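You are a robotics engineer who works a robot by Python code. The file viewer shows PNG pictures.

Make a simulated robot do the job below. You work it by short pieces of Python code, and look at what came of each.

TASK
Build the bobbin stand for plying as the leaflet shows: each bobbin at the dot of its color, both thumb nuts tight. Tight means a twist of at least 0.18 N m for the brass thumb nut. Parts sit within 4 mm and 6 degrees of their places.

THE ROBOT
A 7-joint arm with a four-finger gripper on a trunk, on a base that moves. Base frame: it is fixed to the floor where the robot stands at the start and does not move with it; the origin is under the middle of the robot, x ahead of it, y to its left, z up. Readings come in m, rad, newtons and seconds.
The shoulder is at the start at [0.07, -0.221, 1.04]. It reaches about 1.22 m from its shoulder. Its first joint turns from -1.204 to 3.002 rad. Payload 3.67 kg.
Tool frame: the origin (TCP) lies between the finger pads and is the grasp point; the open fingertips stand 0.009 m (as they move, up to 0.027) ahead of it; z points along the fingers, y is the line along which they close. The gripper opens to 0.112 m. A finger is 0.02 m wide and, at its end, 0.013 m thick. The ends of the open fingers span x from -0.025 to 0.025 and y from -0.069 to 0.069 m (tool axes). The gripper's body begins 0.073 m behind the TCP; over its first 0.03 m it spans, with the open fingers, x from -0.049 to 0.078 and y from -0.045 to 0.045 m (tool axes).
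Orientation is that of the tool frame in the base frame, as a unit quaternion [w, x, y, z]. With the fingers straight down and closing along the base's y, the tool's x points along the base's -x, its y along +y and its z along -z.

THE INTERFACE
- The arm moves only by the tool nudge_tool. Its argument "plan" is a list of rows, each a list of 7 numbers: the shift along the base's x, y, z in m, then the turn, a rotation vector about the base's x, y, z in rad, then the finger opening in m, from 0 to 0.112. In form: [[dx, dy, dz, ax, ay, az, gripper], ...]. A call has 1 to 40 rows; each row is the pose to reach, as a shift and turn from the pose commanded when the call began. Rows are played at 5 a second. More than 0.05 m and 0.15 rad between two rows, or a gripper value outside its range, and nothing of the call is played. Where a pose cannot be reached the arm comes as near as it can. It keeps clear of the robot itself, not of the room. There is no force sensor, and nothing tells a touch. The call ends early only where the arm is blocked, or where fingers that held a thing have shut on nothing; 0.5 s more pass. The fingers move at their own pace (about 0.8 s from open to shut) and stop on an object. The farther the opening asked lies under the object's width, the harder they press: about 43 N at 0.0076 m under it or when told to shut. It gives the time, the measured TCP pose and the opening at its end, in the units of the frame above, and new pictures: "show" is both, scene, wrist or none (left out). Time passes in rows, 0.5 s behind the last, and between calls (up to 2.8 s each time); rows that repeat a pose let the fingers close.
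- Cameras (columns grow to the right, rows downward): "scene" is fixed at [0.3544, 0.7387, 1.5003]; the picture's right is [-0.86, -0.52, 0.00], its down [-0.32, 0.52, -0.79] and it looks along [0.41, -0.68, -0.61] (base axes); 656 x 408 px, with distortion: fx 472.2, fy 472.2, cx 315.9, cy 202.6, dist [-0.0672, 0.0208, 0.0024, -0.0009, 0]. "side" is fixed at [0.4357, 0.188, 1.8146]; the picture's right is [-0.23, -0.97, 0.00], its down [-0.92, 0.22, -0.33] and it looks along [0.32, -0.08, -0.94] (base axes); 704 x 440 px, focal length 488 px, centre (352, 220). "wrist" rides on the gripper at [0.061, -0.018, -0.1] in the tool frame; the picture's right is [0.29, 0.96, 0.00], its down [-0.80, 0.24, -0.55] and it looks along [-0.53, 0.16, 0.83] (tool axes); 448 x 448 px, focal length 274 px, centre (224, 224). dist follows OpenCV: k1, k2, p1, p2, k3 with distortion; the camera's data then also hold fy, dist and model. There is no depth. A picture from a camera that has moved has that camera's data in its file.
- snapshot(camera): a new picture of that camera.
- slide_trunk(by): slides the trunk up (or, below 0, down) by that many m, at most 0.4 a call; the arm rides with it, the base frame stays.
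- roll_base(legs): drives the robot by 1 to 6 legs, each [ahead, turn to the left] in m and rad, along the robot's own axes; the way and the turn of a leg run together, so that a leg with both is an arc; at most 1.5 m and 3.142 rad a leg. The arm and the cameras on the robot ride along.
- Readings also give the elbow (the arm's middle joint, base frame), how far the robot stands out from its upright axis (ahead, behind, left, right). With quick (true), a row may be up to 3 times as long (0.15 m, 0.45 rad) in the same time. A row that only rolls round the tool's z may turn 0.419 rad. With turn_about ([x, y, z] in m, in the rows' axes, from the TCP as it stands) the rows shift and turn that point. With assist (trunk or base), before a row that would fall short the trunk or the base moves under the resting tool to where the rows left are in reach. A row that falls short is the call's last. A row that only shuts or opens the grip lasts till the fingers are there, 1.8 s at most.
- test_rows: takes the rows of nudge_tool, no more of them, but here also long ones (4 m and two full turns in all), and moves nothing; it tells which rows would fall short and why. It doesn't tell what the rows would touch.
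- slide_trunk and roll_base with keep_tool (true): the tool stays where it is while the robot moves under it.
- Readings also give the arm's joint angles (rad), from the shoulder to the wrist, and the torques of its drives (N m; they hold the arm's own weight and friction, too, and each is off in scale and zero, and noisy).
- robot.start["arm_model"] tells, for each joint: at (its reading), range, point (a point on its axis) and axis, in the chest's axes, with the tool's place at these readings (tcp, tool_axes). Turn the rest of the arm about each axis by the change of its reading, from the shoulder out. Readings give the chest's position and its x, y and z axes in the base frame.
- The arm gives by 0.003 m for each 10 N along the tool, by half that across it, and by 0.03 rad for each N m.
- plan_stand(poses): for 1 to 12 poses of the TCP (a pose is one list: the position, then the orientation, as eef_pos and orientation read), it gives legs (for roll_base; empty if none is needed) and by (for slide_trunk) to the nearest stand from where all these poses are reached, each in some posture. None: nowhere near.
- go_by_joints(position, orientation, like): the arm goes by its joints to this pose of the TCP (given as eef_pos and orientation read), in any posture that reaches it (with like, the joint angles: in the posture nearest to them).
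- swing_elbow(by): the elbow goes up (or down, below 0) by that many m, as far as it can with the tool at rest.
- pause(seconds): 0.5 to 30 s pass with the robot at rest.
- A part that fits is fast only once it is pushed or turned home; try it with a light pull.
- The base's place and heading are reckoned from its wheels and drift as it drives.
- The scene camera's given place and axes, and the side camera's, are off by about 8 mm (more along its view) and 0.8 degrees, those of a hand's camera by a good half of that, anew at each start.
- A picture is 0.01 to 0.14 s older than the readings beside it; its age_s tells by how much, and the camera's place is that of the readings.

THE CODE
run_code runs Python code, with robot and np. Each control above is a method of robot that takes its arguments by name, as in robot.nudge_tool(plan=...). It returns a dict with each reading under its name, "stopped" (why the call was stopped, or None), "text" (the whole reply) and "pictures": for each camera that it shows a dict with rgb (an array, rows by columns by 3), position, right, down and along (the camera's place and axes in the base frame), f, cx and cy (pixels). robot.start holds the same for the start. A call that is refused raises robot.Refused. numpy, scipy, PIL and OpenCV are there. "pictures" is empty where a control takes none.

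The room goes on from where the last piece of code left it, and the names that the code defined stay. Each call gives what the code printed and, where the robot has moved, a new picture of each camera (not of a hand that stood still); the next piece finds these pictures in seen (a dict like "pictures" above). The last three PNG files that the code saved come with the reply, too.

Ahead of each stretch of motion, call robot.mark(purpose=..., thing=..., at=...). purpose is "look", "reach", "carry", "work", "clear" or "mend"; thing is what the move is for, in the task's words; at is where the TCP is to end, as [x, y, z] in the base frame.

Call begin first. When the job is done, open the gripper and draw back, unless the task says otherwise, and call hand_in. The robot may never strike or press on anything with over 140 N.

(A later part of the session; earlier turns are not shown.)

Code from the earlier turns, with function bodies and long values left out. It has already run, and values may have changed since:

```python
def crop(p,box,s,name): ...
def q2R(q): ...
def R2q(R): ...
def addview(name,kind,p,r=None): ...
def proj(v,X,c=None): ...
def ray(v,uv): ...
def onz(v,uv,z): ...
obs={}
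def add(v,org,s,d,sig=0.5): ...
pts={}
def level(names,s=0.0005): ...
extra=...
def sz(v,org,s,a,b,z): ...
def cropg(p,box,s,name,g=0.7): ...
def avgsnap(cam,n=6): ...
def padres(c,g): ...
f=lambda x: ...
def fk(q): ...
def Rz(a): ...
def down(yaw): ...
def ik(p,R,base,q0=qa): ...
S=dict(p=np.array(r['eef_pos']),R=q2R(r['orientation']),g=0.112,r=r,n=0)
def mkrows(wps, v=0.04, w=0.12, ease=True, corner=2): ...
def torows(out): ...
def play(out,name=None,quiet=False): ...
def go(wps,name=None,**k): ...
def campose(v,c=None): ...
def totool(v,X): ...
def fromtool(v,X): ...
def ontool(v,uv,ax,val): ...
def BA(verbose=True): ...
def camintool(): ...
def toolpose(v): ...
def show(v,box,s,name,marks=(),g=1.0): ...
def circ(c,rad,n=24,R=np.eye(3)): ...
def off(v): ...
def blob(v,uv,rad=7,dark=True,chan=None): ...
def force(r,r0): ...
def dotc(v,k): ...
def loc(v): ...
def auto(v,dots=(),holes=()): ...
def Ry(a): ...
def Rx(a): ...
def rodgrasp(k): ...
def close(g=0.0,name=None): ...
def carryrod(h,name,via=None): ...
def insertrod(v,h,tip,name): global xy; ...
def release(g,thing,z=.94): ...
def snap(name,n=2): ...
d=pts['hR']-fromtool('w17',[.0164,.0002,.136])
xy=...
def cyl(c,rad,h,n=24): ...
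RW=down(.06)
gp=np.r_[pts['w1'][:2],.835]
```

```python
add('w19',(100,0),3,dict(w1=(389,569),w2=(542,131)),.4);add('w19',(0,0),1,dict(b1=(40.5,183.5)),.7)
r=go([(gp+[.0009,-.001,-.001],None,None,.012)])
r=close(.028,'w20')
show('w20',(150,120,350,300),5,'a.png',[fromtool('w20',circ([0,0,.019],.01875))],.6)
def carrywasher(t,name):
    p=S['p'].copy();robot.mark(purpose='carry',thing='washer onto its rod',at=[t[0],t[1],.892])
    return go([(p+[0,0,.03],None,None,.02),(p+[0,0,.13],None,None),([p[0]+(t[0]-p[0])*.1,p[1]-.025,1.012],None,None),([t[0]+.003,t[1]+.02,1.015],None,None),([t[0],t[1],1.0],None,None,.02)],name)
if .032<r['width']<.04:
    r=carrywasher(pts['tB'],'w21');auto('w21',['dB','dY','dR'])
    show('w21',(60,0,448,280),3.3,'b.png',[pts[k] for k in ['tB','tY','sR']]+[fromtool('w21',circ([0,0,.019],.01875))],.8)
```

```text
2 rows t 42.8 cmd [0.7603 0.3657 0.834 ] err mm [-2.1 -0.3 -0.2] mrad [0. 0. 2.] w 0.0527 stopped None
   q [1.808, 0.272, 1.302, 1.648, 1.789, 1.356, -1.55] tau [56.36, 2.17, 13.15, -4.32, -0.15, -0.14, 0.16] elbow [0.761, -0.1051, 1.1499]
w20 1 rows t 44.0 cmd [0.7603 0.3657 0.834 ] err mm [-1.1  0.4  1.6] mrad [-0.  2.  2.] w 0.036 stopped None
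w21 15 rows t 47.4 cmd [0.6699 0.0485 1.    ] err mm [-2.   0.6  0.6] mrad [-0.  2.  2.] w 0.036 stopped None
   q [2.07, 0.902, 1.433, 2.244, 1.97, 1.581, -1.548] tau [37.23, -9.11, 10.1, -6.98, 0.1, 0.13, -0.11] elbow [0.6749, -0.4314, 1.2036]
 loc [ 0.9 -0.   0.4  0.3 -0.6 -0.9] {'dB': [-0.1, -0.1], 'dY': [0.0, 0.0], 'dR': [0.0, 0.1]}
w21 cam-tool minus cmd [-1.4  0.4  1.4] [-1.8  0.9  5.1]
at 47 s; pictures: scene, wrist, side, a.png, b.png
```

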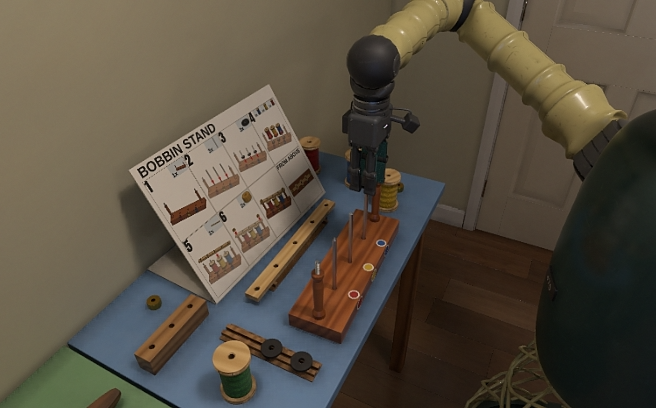

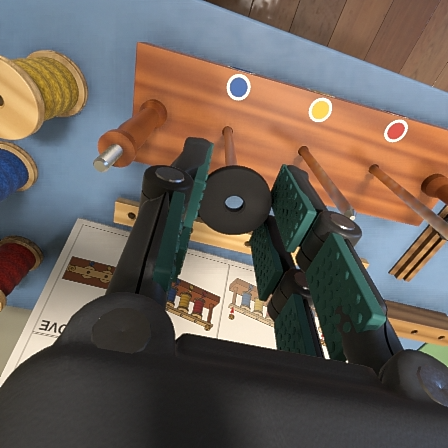

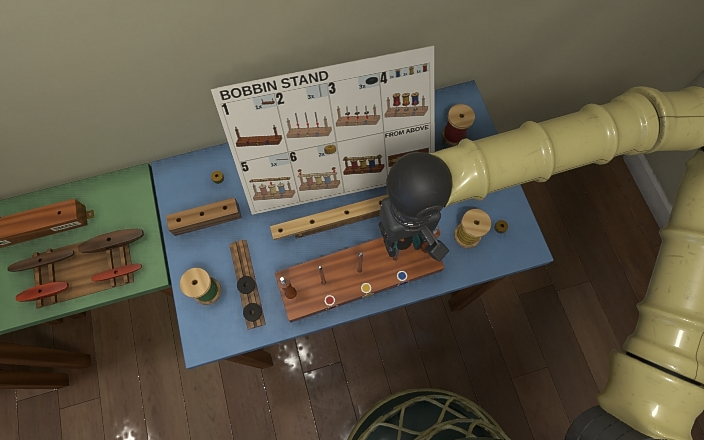

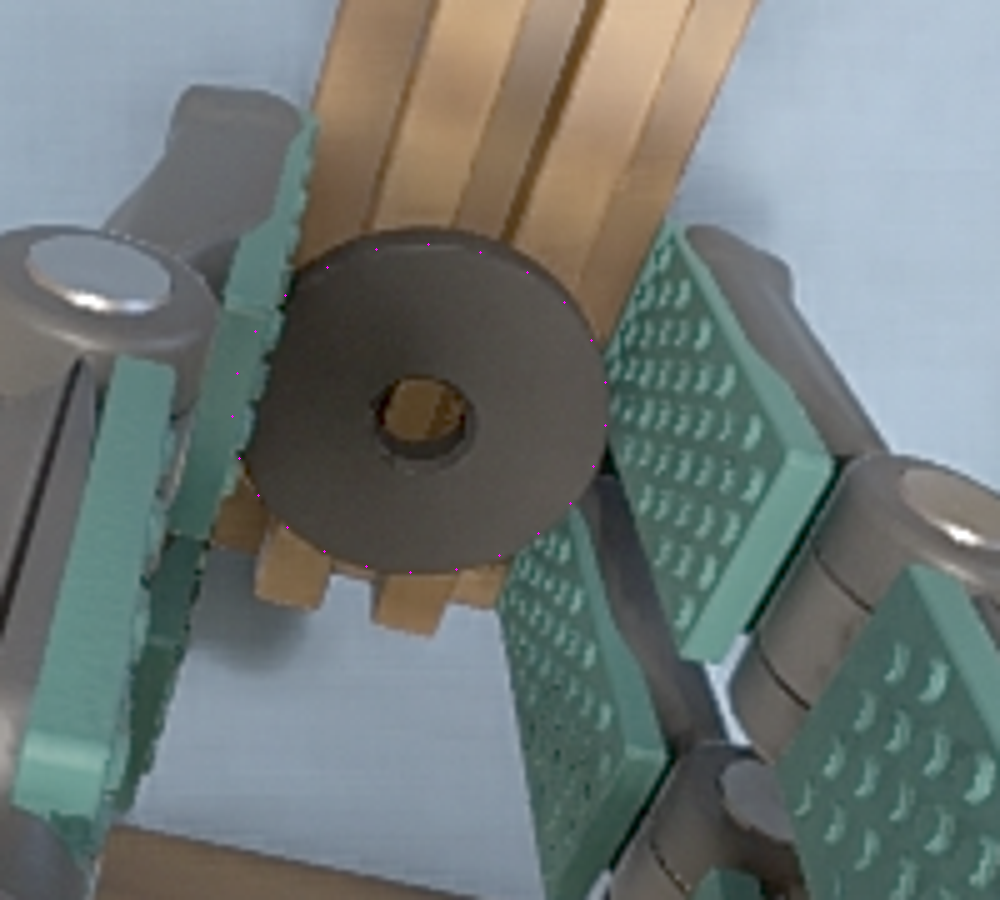

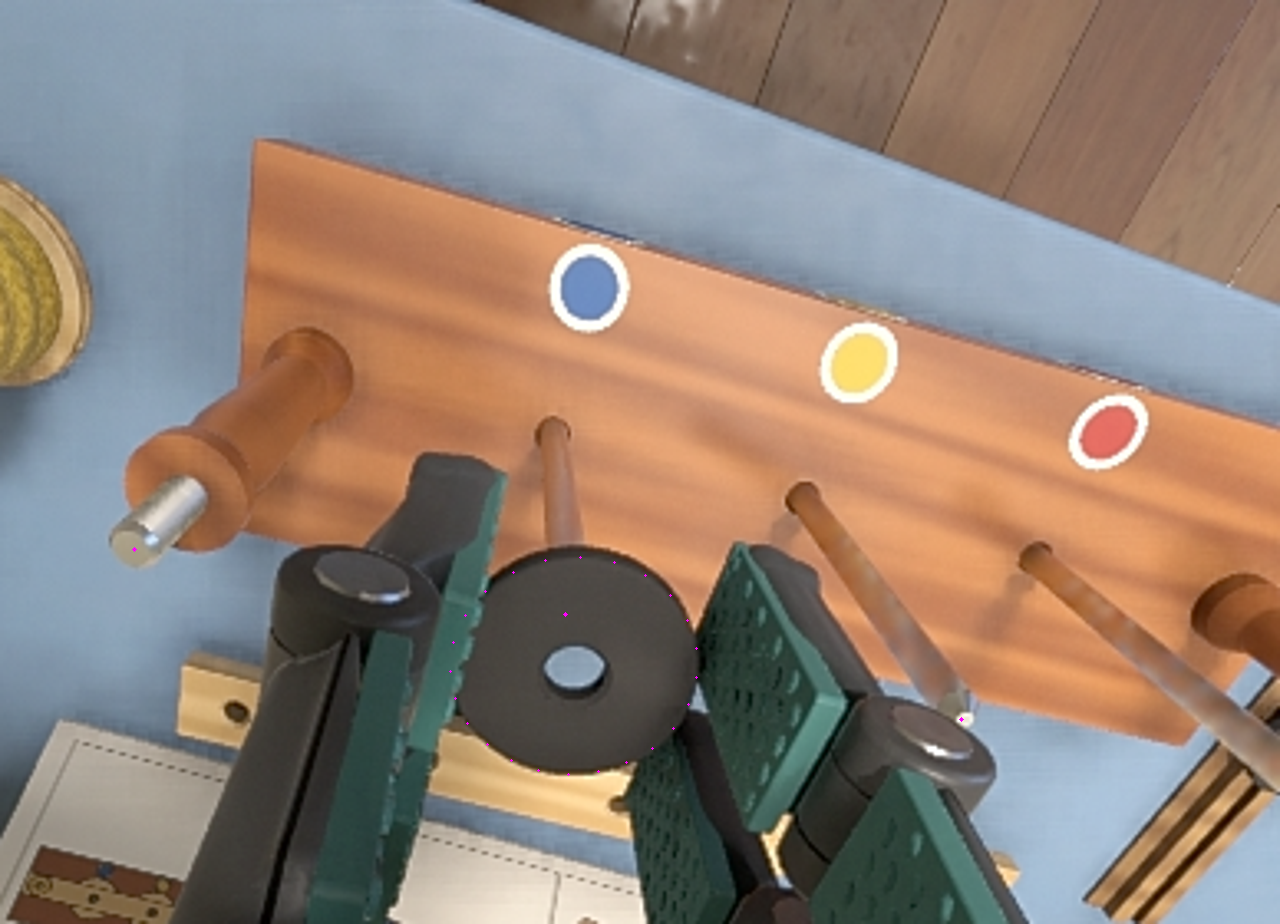

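```python
add('w21',(60,0),3.3,dict(hB=(553,434),hY=(802,498),hR=(1036,559),sR=(130,549),tY=(964,719),cNR=(254,140),cFL=(1184,745)),.5)
BA(['tB','tY','sR'])
def threadwasher(v,t,h,name,c=(0,0)):
    global xy
    d=t-fromtool(v,[*c,.023]);print(d);xy=S['p'][:2]+d[:2];xy0=xy;xy=xy+(h-t)[:2]*.75
    return go([([*xy0,.986],None,None,.008),([*xy0,.968],None,None,.006),([*xy,.891],None,None,.02)],name)
r=threadwasher('w21',pts['tB'],pts['hB'],'w22')
show('w22',(60,0,448,360),3,'b.png',[pts[k] for k in ['tB','tY']]+[fromtool('w22',circ([0,0,.019],.01875))],.8)
```

```text
cost 164.4143944029218 n 408 wrist [-0.0056 -0.0015 -0.0038  0.0017 -0.003  -0.0014] [0.0003 0.0003 0.0003 0.0018 0.0015 0.0013]
 d w18 [-0.7  0.3 -0.4 -0.6  0.1 -0.4]
 d w19 [ 0.   0.5 -0.8 -0.3 -0.1  0.6]
 d w21 [ 0.9  0.2  0.1  0.  -0.3 -1.2]
  big side kFL [-0.183 -1.525]
sR [ 0.6799 -0.0212  0.9662] [0.0006 0.0005 0.0008]
tB [0.6698 0.0485 0.9591] [0.001  0.001  0.0018]
tY [0.6635 0.1254 0.9605] [0.0004 0.0004 0.0005]
[ 0.0014 -0.0006 -0.019 ]
w22 10 rows t 49.8 cmd [0.673  0.0477 0.891 ] err mm [-1.5  1.8  1. ] mrad [-0.  2.  2.] w 0.036 stopped None
   q [1.939, 0.913, 1.333, 2.306, 1.777, 1.466, -1.517] tau [39.74, -6.43, 11.4, -4.61, -0.08, -0.01, -0.16] elbow [0.6887, -0.4303, 1.1558]
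at 50 s; pictures: scene, wrist, side, b.png
```

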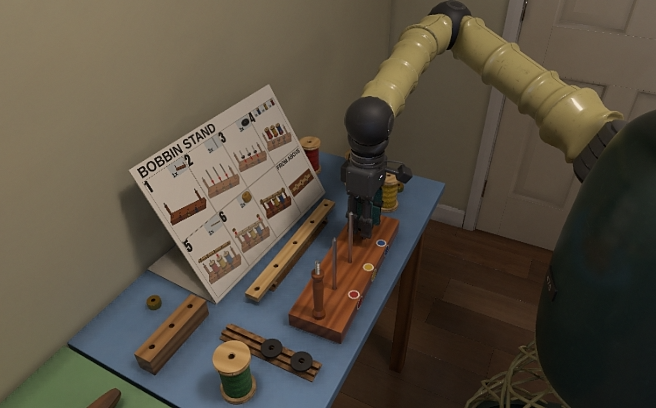

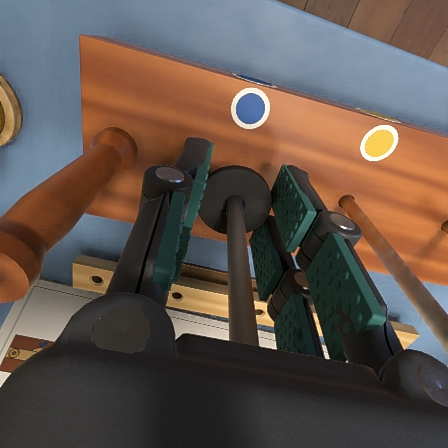

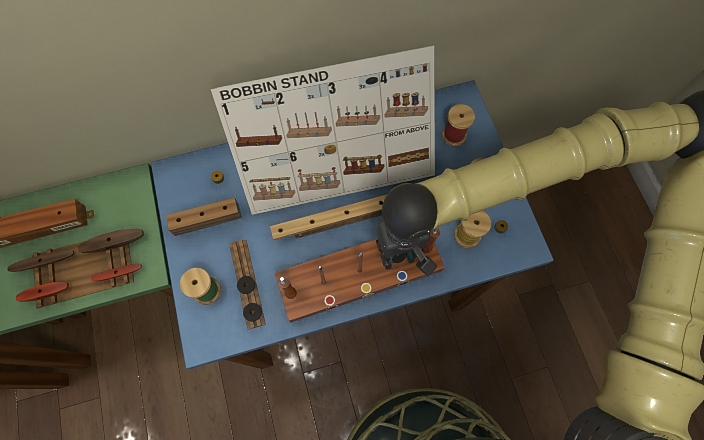

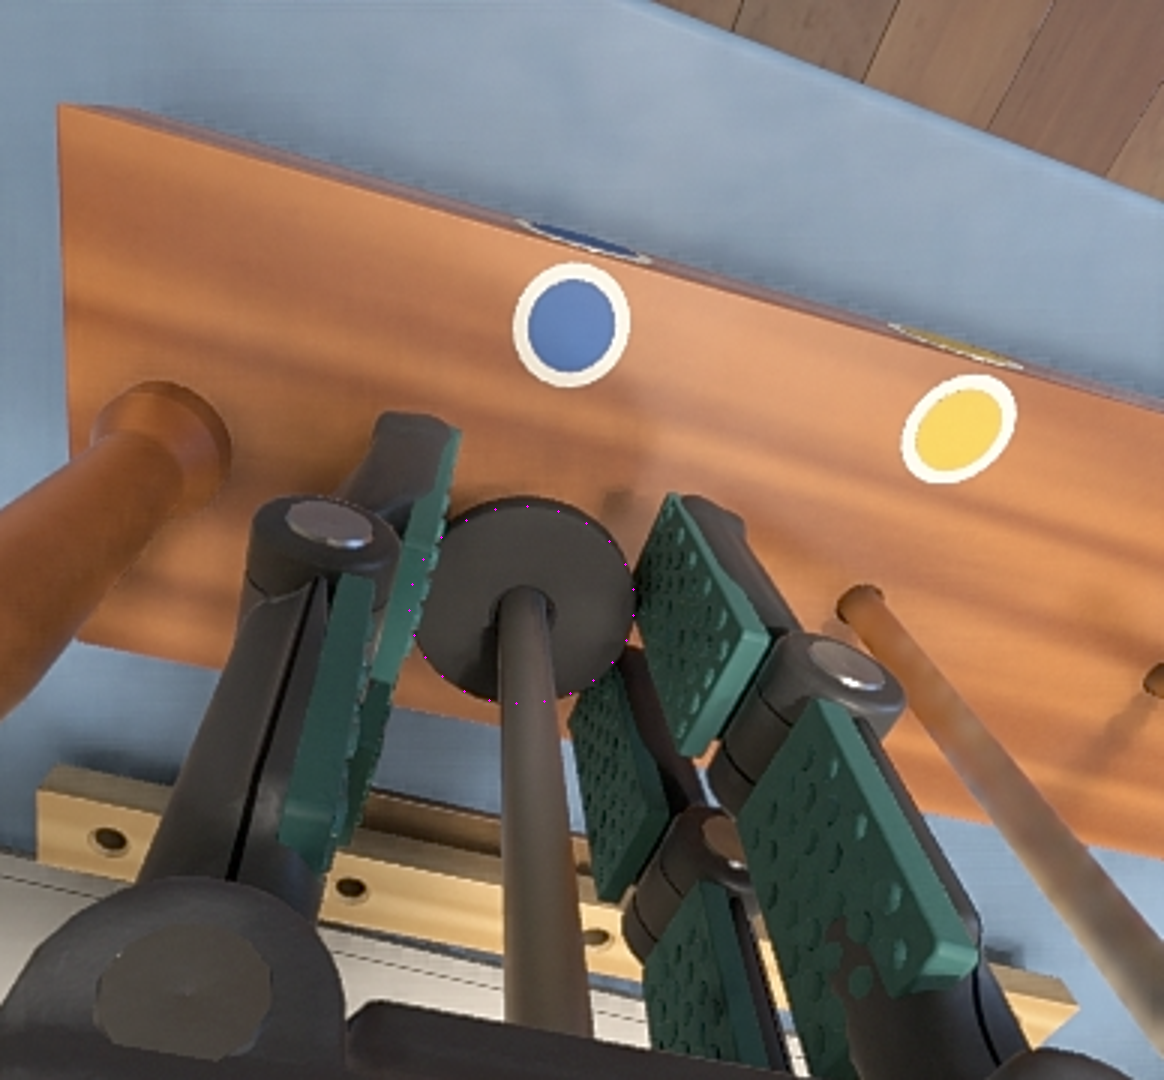

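```python
def nextwasher(k,name,thing):
    global gp
    robot.mark(purpose='clear',thing='washer on its rod',at=[*xy,1.01])
    close(.046)
    gp=np.r_[pts[k][:2],.834]+[.0011,-.0007,0]
    robot.mark(purpose='reach',thing=thing,at=list(gp))
    return go([([*xy,1.0],None,None,.035),([xy[0],xy[1]+.025,1.018],None,None),([gp[0],gp[1]-.02,1.018],None,.05),([gp[0],gp[1],.985],None,None),(gp+[0,0,.03],None,None),(gp,None,None,.015)],name)
r=nextwasher('w2','w23','second washer');off('w23')
print(totool('w23',pts['w2']))
show('w23',(100,0,400,330),3,'a.png',[circ(pts[k],.01875) for k in ['w3','w2']]+[fromtool('w23',[0,0,.019])],.7)
cropg(seen['scene'],(290,170,410,330),6,'b.png')
```

```text
1 rows t 50.5 cmd [0.673  0.0477 0.891 ] err mm [-1.3  1.5  1.1] mrad [-0.  2.  2.] w 0.0454 stopped None
w23 18 rows t 54.4 cmd [0.69  0.362 0.834] err mm [-1.2  1.6 -0.4] mrad [-2.  2.  2.] w 0.0484 stopped None
   q [1.834, 0.262, 1.302, 1.784, 1.787, 1.328, -1.41] tau [53.14, 2.72, 13.87, -4.24, -0.14, 0.07, -0.06] elbow [0.7567, -0.1031, 1.1649]
w23 cam-tool minus cmd [-0.8  1.   2.2] [-3.3  2.7  3.6]
[ 0.0002 -0.0002  0.0198]
at 54 s; pictures: scene, wrist, side, a.png, b.png
```

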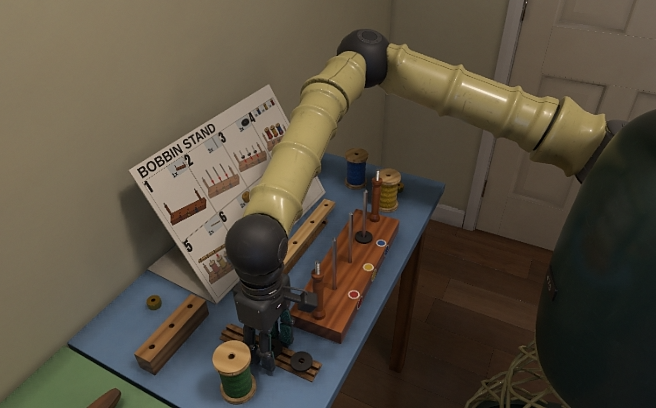

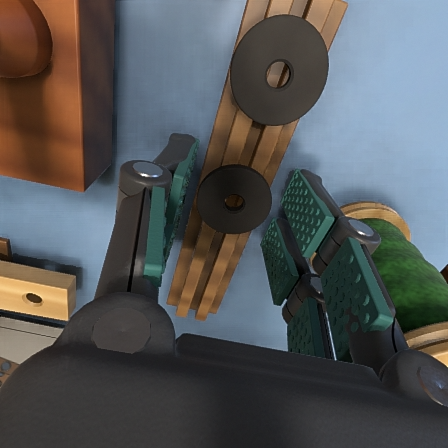

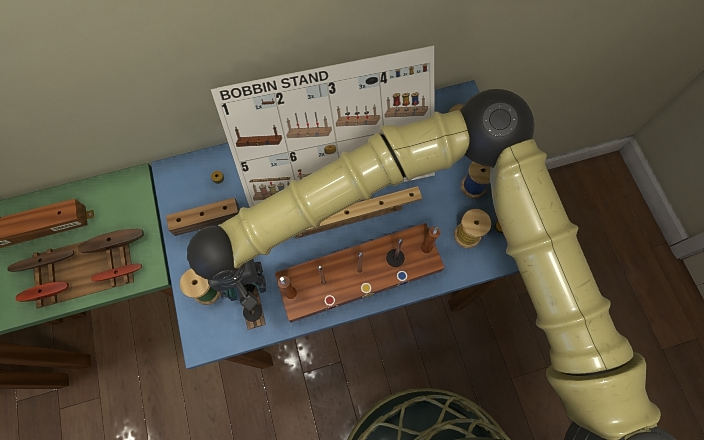

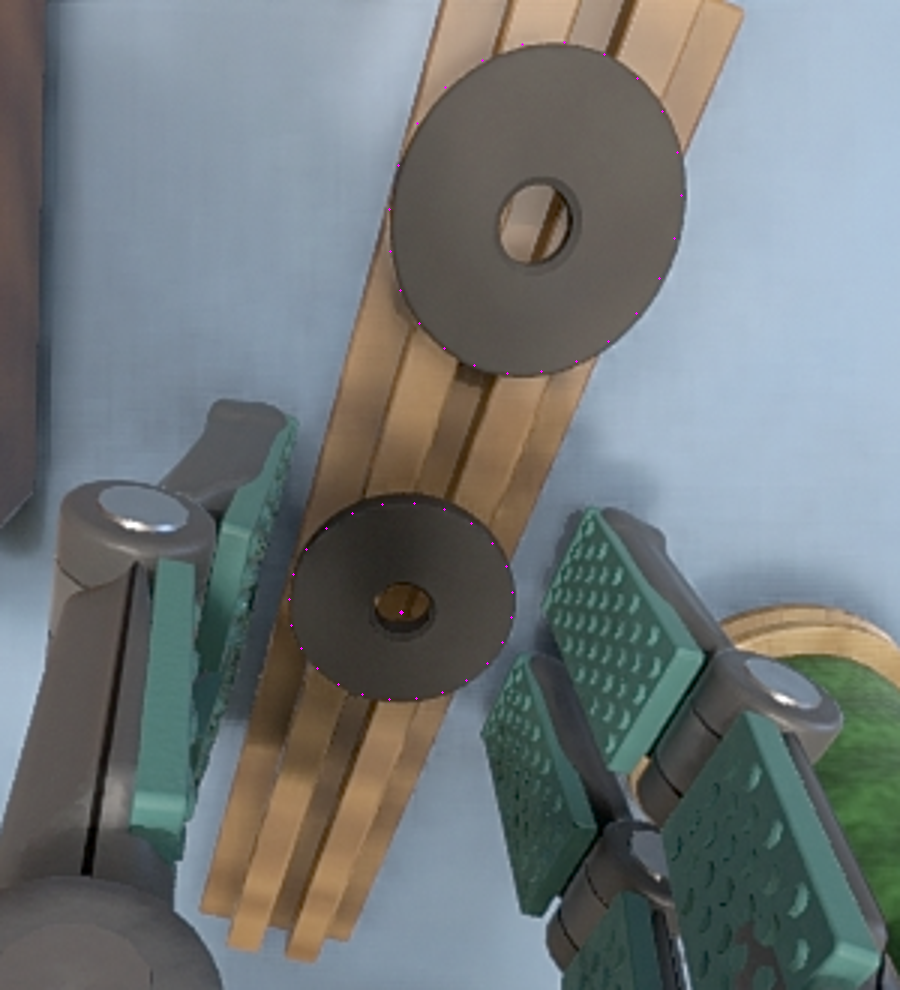

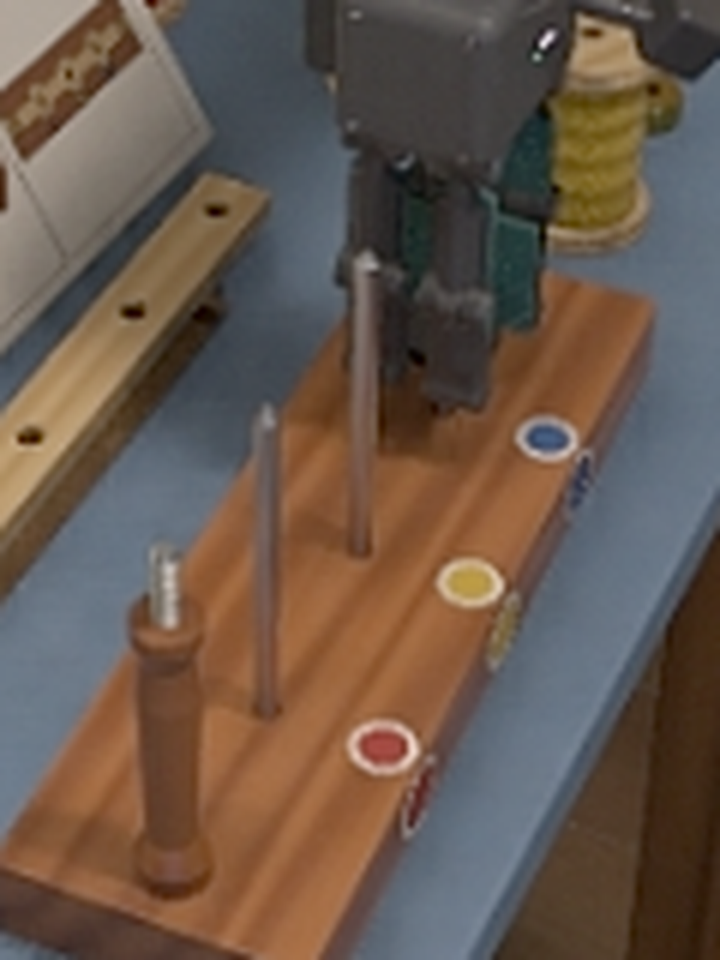

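```python
r=close(.028)
if .032<r['width']<.04:
    r=carrywasher(pts['tY']+[.0013,-.0006,0],'w24');auto('w24',['dB','dY','dR'])
    print(totool('w24',pts['tY']))
    show('w24',(40,0,448,280),3.3,'b.png',[pts[k] for k in ['tB','tY']]+[[*pts['hR'][:2],.96]]+[fromtool('w24',circ([0,0,.019],.01875))],.8)
```

```text
1 rows t 55.5 cmd [0.69  0.362 0.834] err mm [-1.7  0.4  0.4] mrad [ 2.  2. -2.] w 0.0364 stopped None
w24 13 rows t 58.6 cmd [0.6648 0.1248 1.    ] err mm [-1.3  0.3  0.4] mrad [-0.  4.  2.] w 0.0364 stopped None
   q [2.056, 0.737, 1.431, 2.164, 1.976, 1.532, -1.477] tau [40.04, -4.11, 12.17, -5.6, 0.11, 0.29, -0.2] elbow [0.7037, -0.3528, 1.225]
 loc [-0.1 -0.9 -0.4 -0.9 -0.  -0.2] {'dB': [-0.0, -0.0], 'dY': [0.1, 0.0], 'dR': [-0.1, -0.0]}
w24 cam-tool minus cmd [-0.7  0.4  1.6] [-4.5  3.1  3.6]
[0.0005 0.0005 0.0411]
at 59 s; pictures: scene, wrist, side, b.png
```

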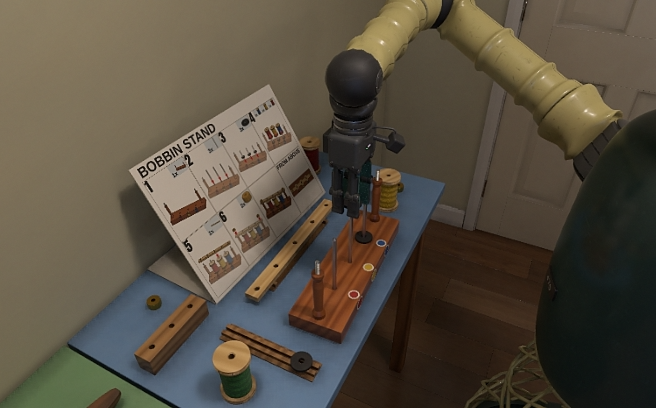

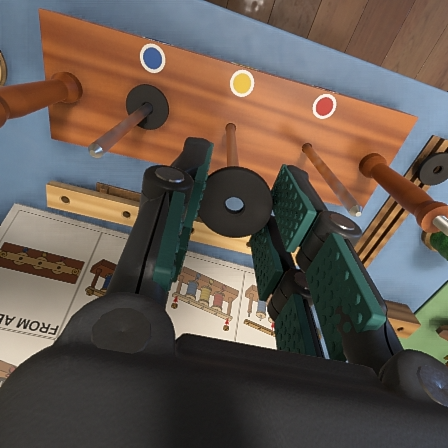

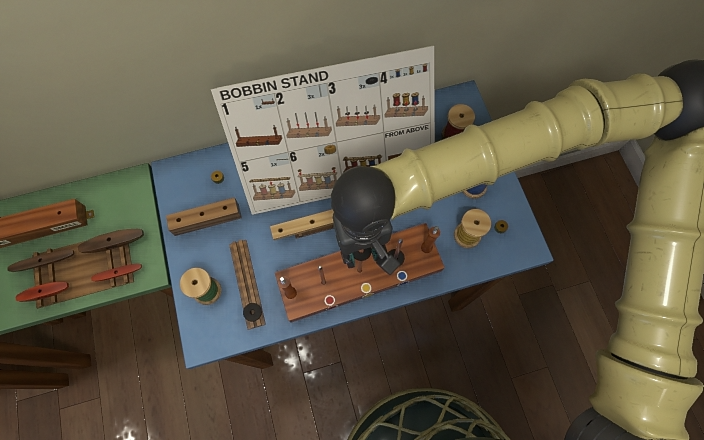

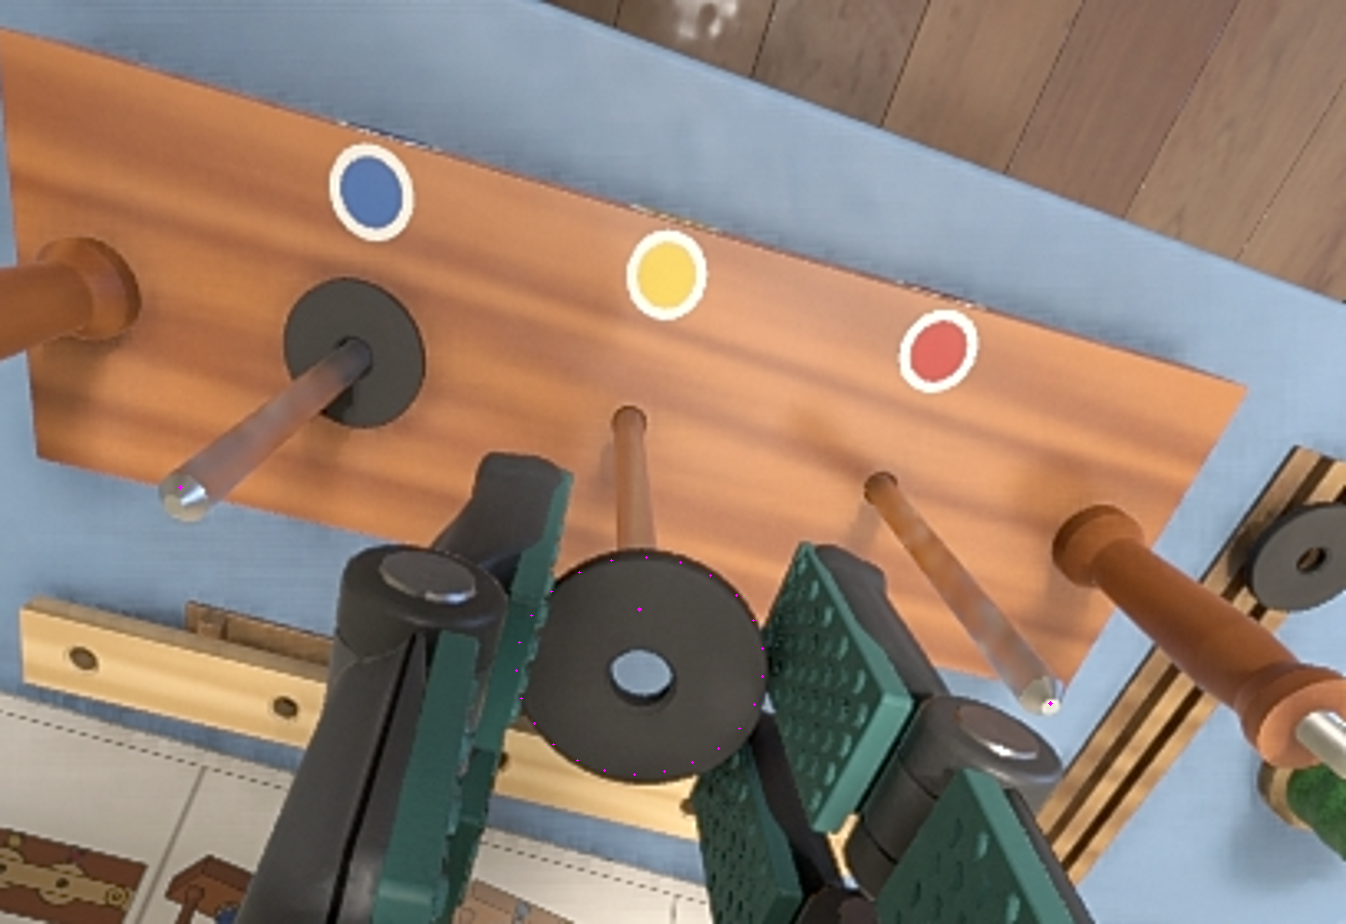

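```python
tB2=onz('w24',np.array([177,503])/3.3+[40,0],.96);tR=onz('w24',np.array([1050,706])/3.3+[40,0],.96);print(tB2,tR)
r=threadwasher('w24',pts['tY'],pts['hY'],'w25')
show('w25',(60,0,448,360),2,'b.png',[fromtool('w25',circ([0,0,.019],.01875))],.8)
```

```text
[0.6722 0.0486 0.96  ] [0.6557 0.2036 0.96  ]
[-0.0005  0.0003 -0.0181]
w25 10 rows t 61.0 cmd [0.6645 0.1254 0.891 ] err mm [-0.3  0.9  0.5] mrad [-0.  2.  2.] w 0.0364 stopped None
   q [1.937, 0.733, 1.332, 2.225, 1.796, 1.419, -1.429] tau [41.95, -4.63, 11.72, -3.34, 0.09, 0.13, 0.04] elbow [0.7251, -0.3471, 1.1775]
at 61 s; pictures: scene, wrist, side, b.png
```

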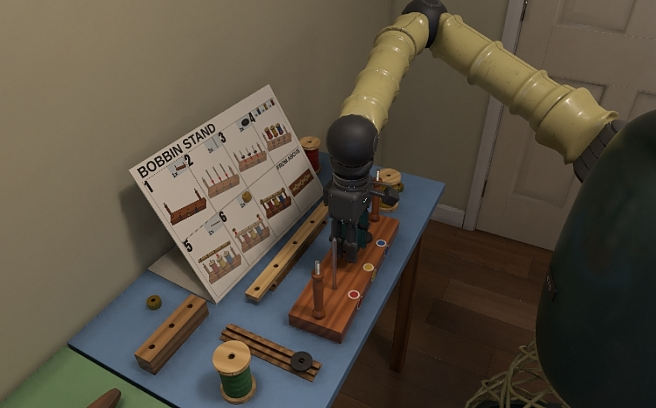

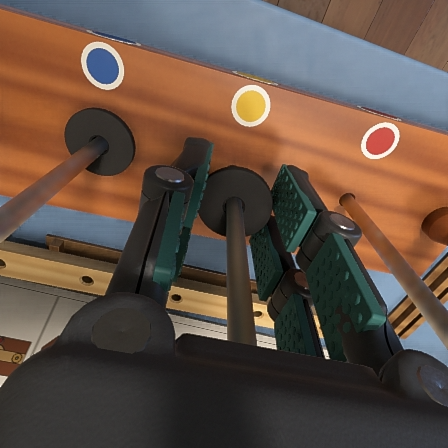

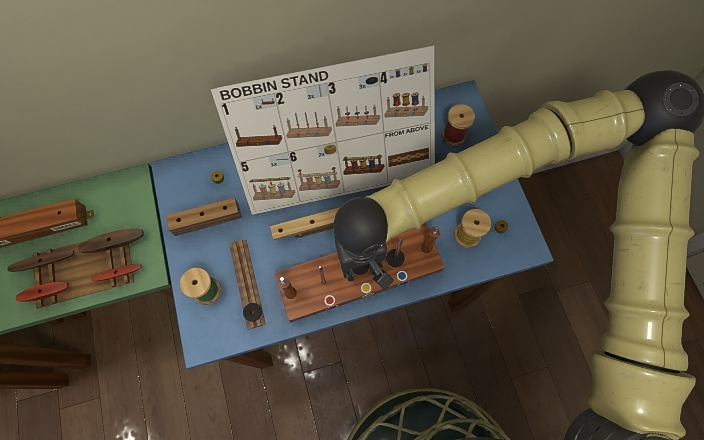

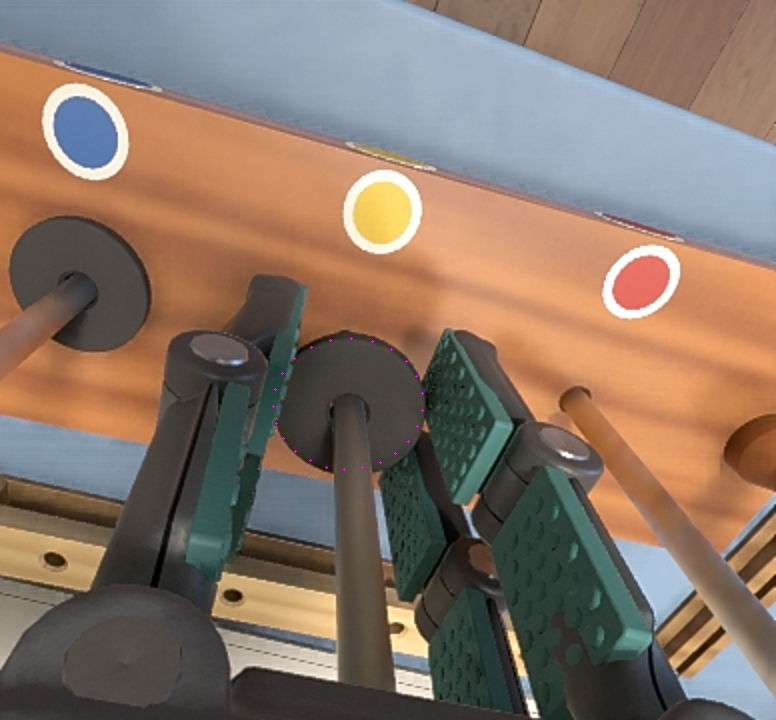

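```python
r=nextwasher('w3','w26','third washer');off('w26')
e=totool('w26',pts['w3']);print(e)
if np.linalg.norm(e[:2])<.0025:
    r=close(.028)
    if .032<r['width']<.04:
        r=carrywasher(tR+[.001,-.0005,0],'w27');auto('w27',['dB','dY','dR'])
        print(totool('w27',tR))
        show('w27',(40,0,448,280),3.3,'b.png',[pts['tY'],tR,pts['sL']]+[fromtool('w27',circ([0,0,.019],.01875))],.8)
```

```text
1 rows t 61.6 cmd [0.6645 0.1254 0.891 ] err mm [0.1 1.2 0.3] mrad [-0.  4.  2.] w 0.0453 stopped None
w26 16 rows t 65.2 cmd [0.631  0.3574 0.834 ] err mm [0.6 2.9 0.8] mrad [-2. -0. -0.] w 0.0485 stopped None
   q [1.866, 0.236, 1.293, 1.887, 1.789, 1.295, -1.29] tau [51.86, 3.63, 13.65, -4.24, -0.2, 0.05, 0.06] elbow [0.7499, -0.0913, 1.1806]
w26 cam-tool minus cmd [0.4 0.6 1.3] [-5.5 -2.3  4.6]
[0.0015 0.0003 0.0187]
 1 rows t 66.5 cmd [0.631  0.3574 0.834 ] err mm [0.2 3.1 0.8] mrad [-2. -0. -0.] w 0.0369 stopped None
w27 11 rows t 69.2 cmd [0.6567 0.2031 1.    ] err mm [-0.6 -1.  -0.5] mrad [-2. -0. -0.] w 0.0369 stopped None
   q [2.04, 0.574, 1.436, 2.068, 1.976, 1.499, -1.417] tau [45.45, -1.35, 11.6, -7.91, 0.24, 0.2, -0.09] elbow [0.7246, -0.2738, 1.2423]
 loc [-1.  -0.8  0.3 -1.1  0.9 -0.3] {'dB': [-0.1, -0.1], 'dY': [0.1, 0.1], 'dR': [-0.0, -0.1]}
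w27 cam-tool minus cmd [-0.1 -1.   1.5] [-3.6  1.8  2.9]
[0.0007 0.0017 0.0415]
at 69 s; pictures: scene, wrist, side, b.png
```

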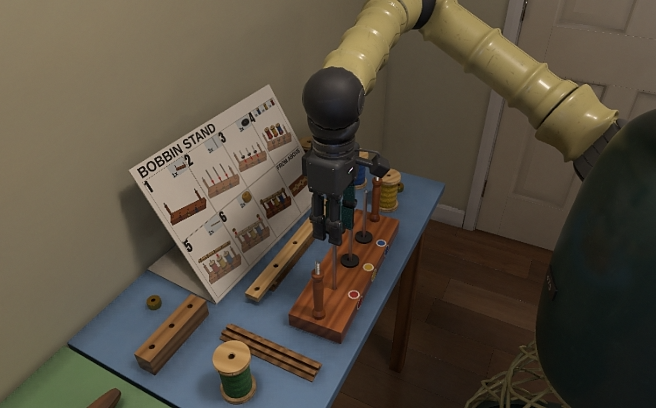

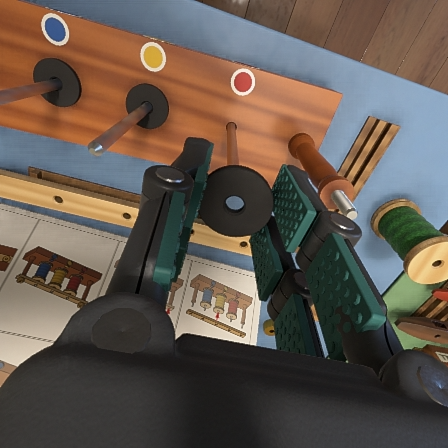

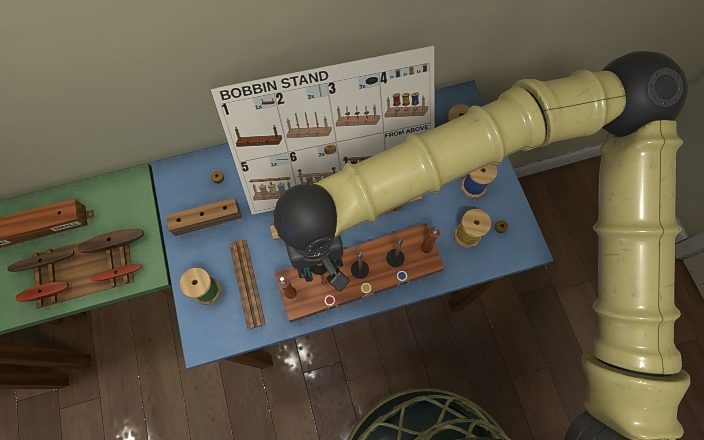

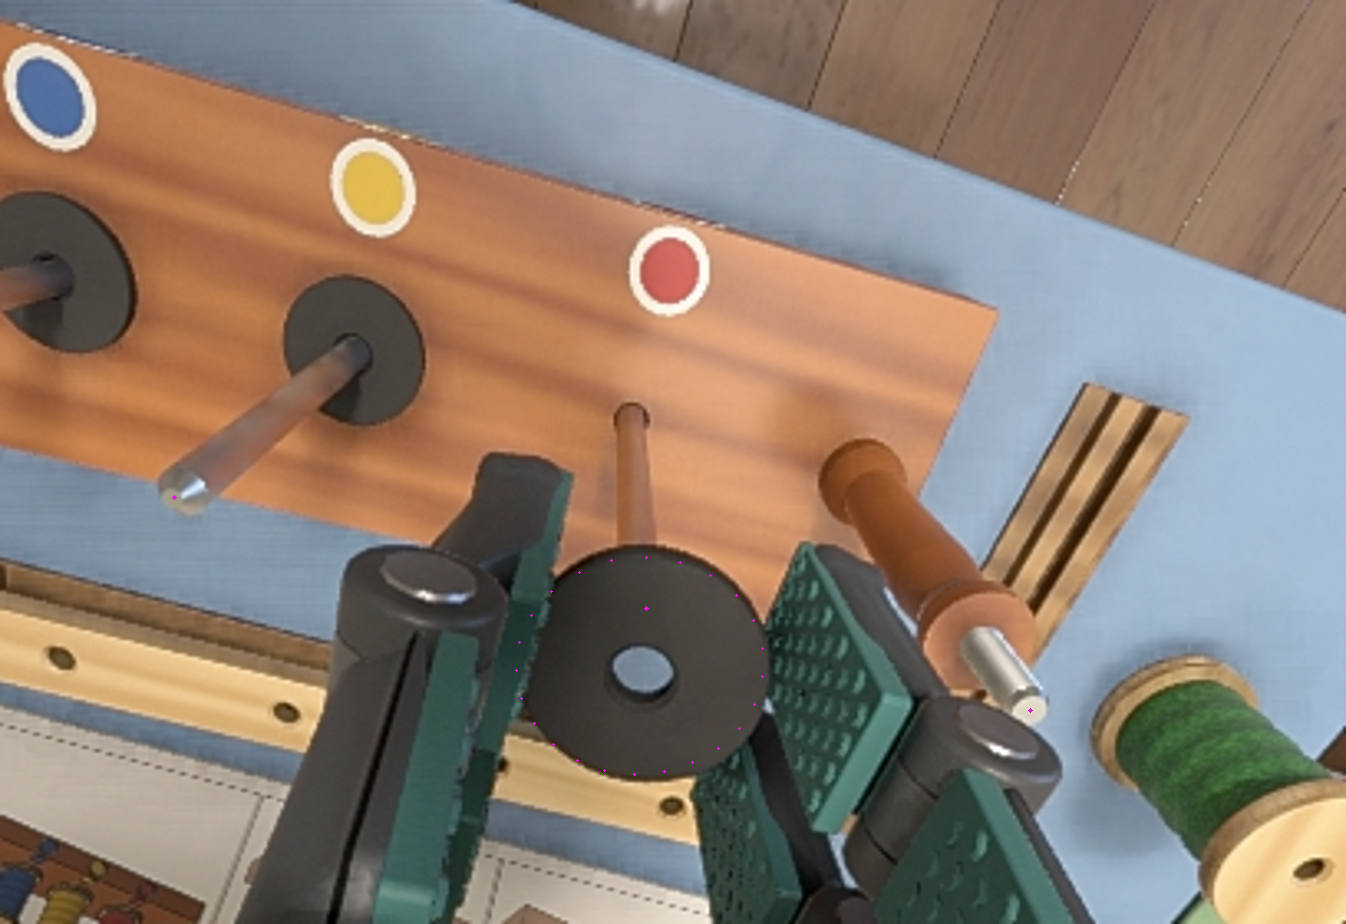

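```python
tY2=onz('w27',np.array([173,498])/3.3+[40,0],.96)
r=threadwasher('w27',tR,pts['hR'],'w28',(.0008,.0004))
for k in ['blue','yellow','red','lBR','lTR','lTL']: print(k,pts[k])
RB=down(-1.46)
print(robot.test_rows(plan=torows(mkrows([([*xy,1.01],None,.046),([.78,-.1,1.02],RB,.08),(pts['blue']+[0,0,.07],None,None),(pts['blue'],None,None)])))['text'])
```

```text
[-0.      0.0012 -0.0185]
w28 10 rows t 71.7 cmd [0.6563 0.2041 0.891 ] err mm [ 1.4  0.5 -0.5] mrad [-2. -0. -0.] w 0.0369 stopped None
   q [1.93, 0.564, 1.339, 2.124, 1.813, 1.388, -1.367] tau [43.28, -0.82, 12.45, -6.16, 0.05, -0.22, -0.13] elbow [0.746, -0.2616, 1.1937]
blue [ 0.8033 -0.1702  0.8888]
yellow [ 0.6962 -0.1221  0.8888]
red [ 0.939  -0.164   0.8888]
lBR [ 0.8487 -0.0912  0.8043]
lTR [ 0.9992 -0.0901  1.0639]
lTL [0.996  0.3297 1.0639]
every row is in reach
at 72 s; pictures: scene, wrist, side
```

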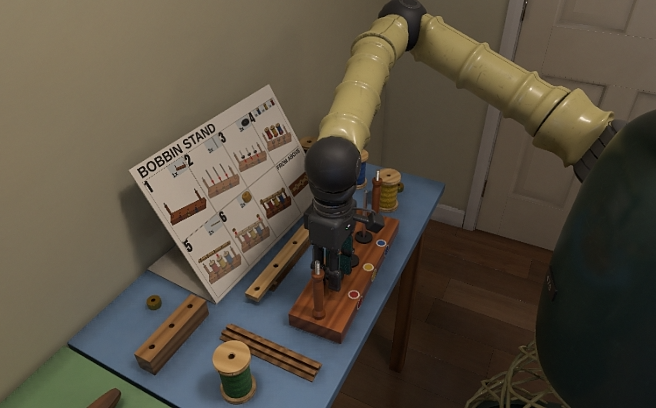

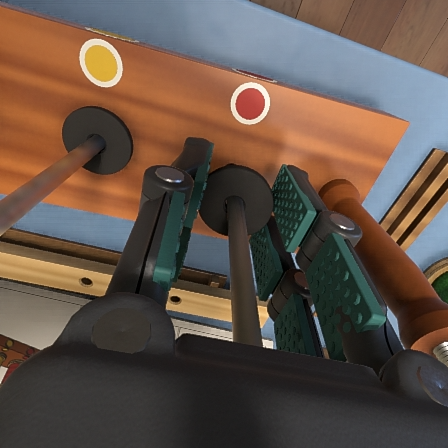

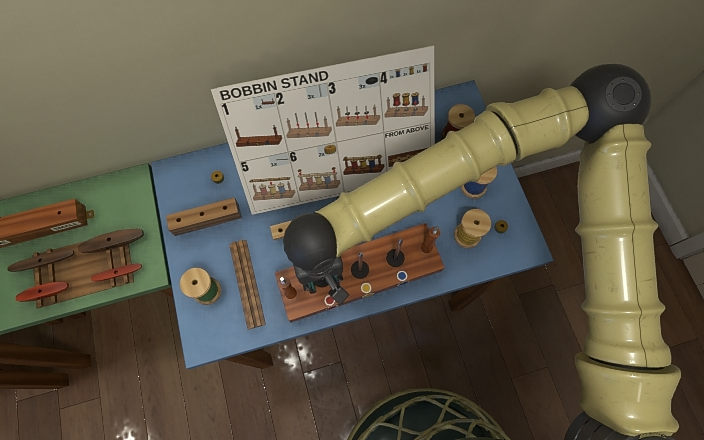

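```python
robot.mark(purpose='clear',thing='third washer',at=[*xy,1.01]);close(.046)
b=pts['blue']
robot.mark(purpose='reach',thing='blue bobbin',at=[b[0],b[1],.892])
r=go([([*xy,1.0],None,None,.035),([xy[0]+.012,xy[1]-.02,1.02],None,None),([b[0]-.008,b[1]+.025,1.005],RB,.08),([b[0],b[1],.96],None,None)],'w29',w=.135);off('w29')
show('w29',(0,0,448,360),3,'a.png',[circ(pts[k],.03) for k in ['blue','yellow','red']]+[pts[k] for k in ['blue','yellow','red','lBR']])
```

```text
1 rows t 72.3 cmd [0.6563 0.2041 0.891 ] err mm [ 0.3  0.9 -0.3] mrad [-2. -0. -0.] w 0.0456 stopped None
w29 18 rows t 76.4 cmd [ 0.8033 -0.1702  0.96  ] err mm [ 0.6  0.9 -0.5] mrad [-4.  1. -6.] w 0.0797 stopped None
   q [2.201, 1.285, 1.157, 2.089, 1.813, 1.66, -0.569] tau [30.32, -19.94, 11.98, -3.93, -0.03, 0.08, 0.06] elbow [0.5606, -0.5811, 1.1332]
w29 cam-tool minus cmd [-0.3  1.2  2. ] [-5.2  5.5 -0.2]
at 76 s; pictures: scene, wrist, side, a.png
```

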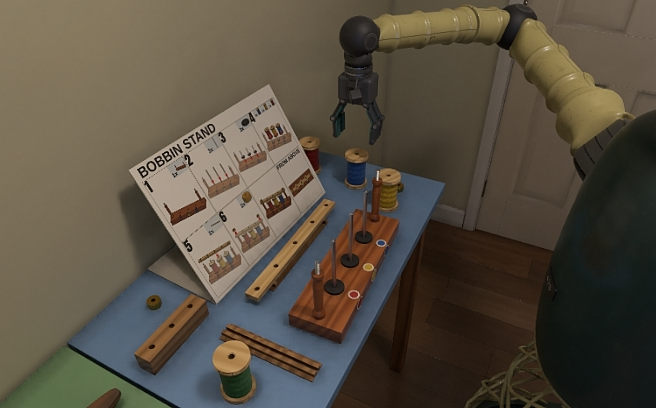

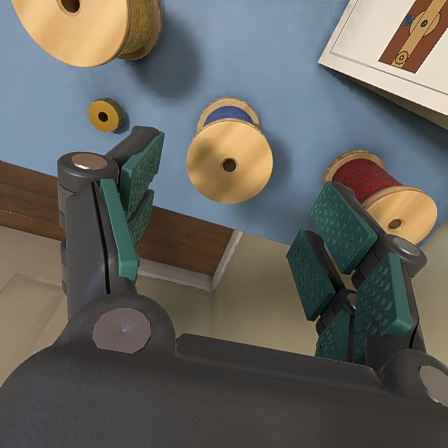

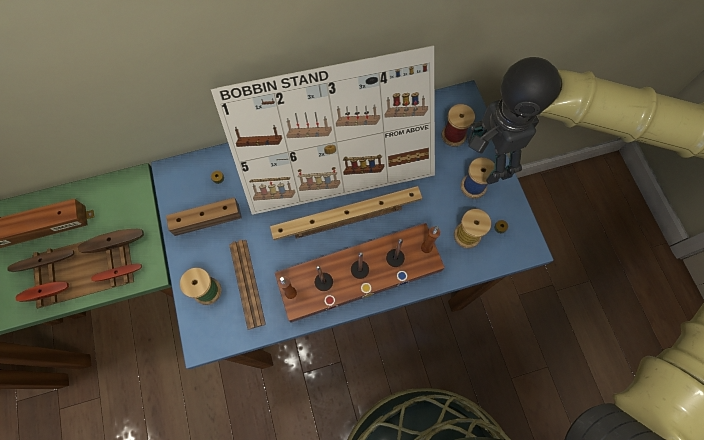

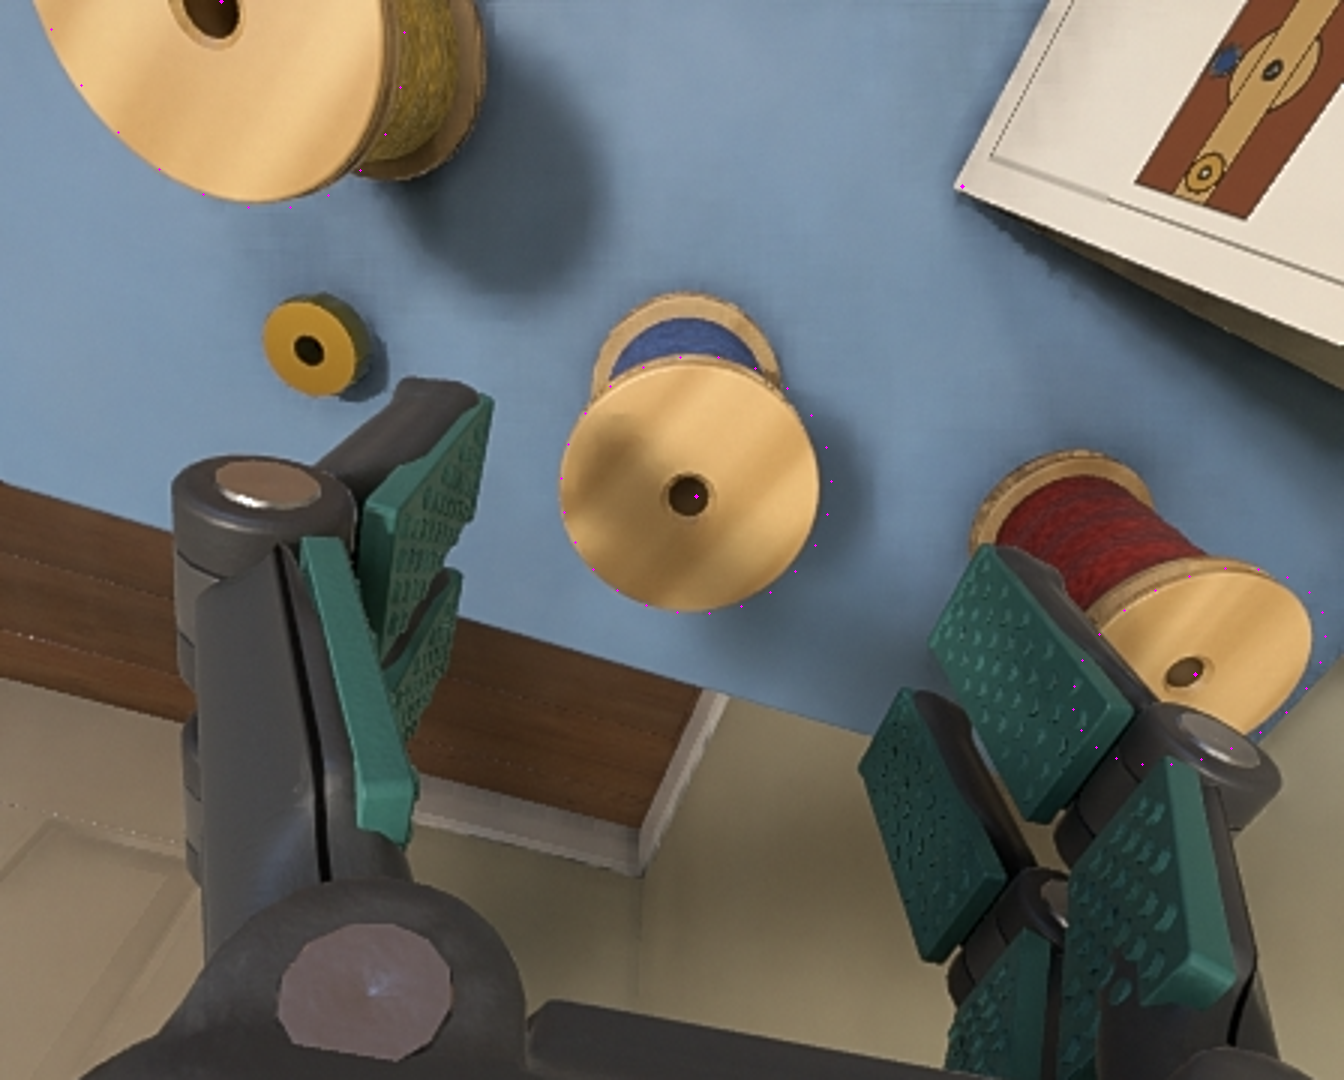

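```python
add('w29',(0,0),3,dict(blue=(688.5,496),red=(1186,673),yellow=(206,2),nutB=(309,350),lBR=(954,187)),.4);obs[('w29','yellow')]=(obs[('w29','yellow')][0],1.2)
add('side',(330,90),5,dict(nutB=(861,678)))
extra.append(level(['nutA','nutB']))
BA(['blue','yellow','red','nutA','nutB','hB','hY','hR','sL','sR'])
d=pts['blue']-toolpose('w29')[0];print(d);xy=S['p'][:2]+d[:2]
r=go([([*xy,.93],None,None,.02),([*xy,.891],None,None,.02)])
r=close(.05,'w30');off('w30');print(totool('w30',pts['blue']))
show('w30',(0,0,448,360),3,'a.png',[circ(pts[k],.029) for k in ['blue','red']]+[pts[k] for k in ['blue','nutB','red','lBR']])
```

```text
cost 172.33119698576454 n 431 wrist [-0.0055 -0.0014 -0.0039  0.0028 -0.0033 -0.0005] [0.0002 0.0003 0.0003 0.0017 0.0014 0.0011]
 d w24 [-0.1 -0.8 -0.4 -0.7 -0.  -0.2]
 d w27 [-1.  -0.7  0.3 -0.9  0.8 -0.3]
 d w29 [ 1.   0.6  0.1  0.3 -0.8 -0.1]
  big side kFL [-0.1852 -1.5017]
blue [ 0.8028 -0.17    0.8888] [0.0007 0.0008 0.0009]
hB [0.6718 0.0483 0.835 ] [0.0004 0.0004 0.0007]
hR [0.655  0.2034 0.8349] [0.0004 0.0004 0.0006]
hY [0.6635 0.1258 0.8348] [0.0004 0.0003 0.0006]
nutA [0.9501 0.3906 0.8143] [0.001  0.0006 0.0013]
nutB [ 0.6964 -0.1989  0.8143] [0.0008 0.0009 0.0014]
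red [ 0.9379 -0.1641  0.8887] [0.0011 0.0008 0.0009]
sL [0.6476 0.2731 0.9666] [0.0004 0.0006 0.0006]
sR [ 0.6796 -0.0211  0.9663] [0.0006 0.0005 0.0008]
yellow [ 0.6952 -0.1221  0.8889] [0.0008 0.0007 0.0008]
[-0.0012 -0.0016 -0.0733]
 5 rows t 77.8 cmd [ 0.8021 -0.1718  0.891 ] err mm [-0.1  1.7  1.6] mrad [-7.  1. -3.] w 0.0797 stopped None
   q [2.136, 1.302, 1.093, 2.126, 1.728, 1.56, -0.56] tau [30.41, -17.67, 12.46, -1.95, -0.17, 0.09, -0.08] elbow [0.5619, -0.5839, 1.117]
w30 1 rows t 78.3 cmd [ 0.8021 -0.1718  0.891 ] err mm [-0.5  1.9  1.6] mrad [-1. -4. -2.] w 0.056 stopped None
w30 cam-tool minus cmd [-1.5  2.8  2. ] [-1.3 -2.8  0.7]
[-0.0013  0.002   0.0042]
at 78 s; pictures: scene, wrist, side, a.png
```

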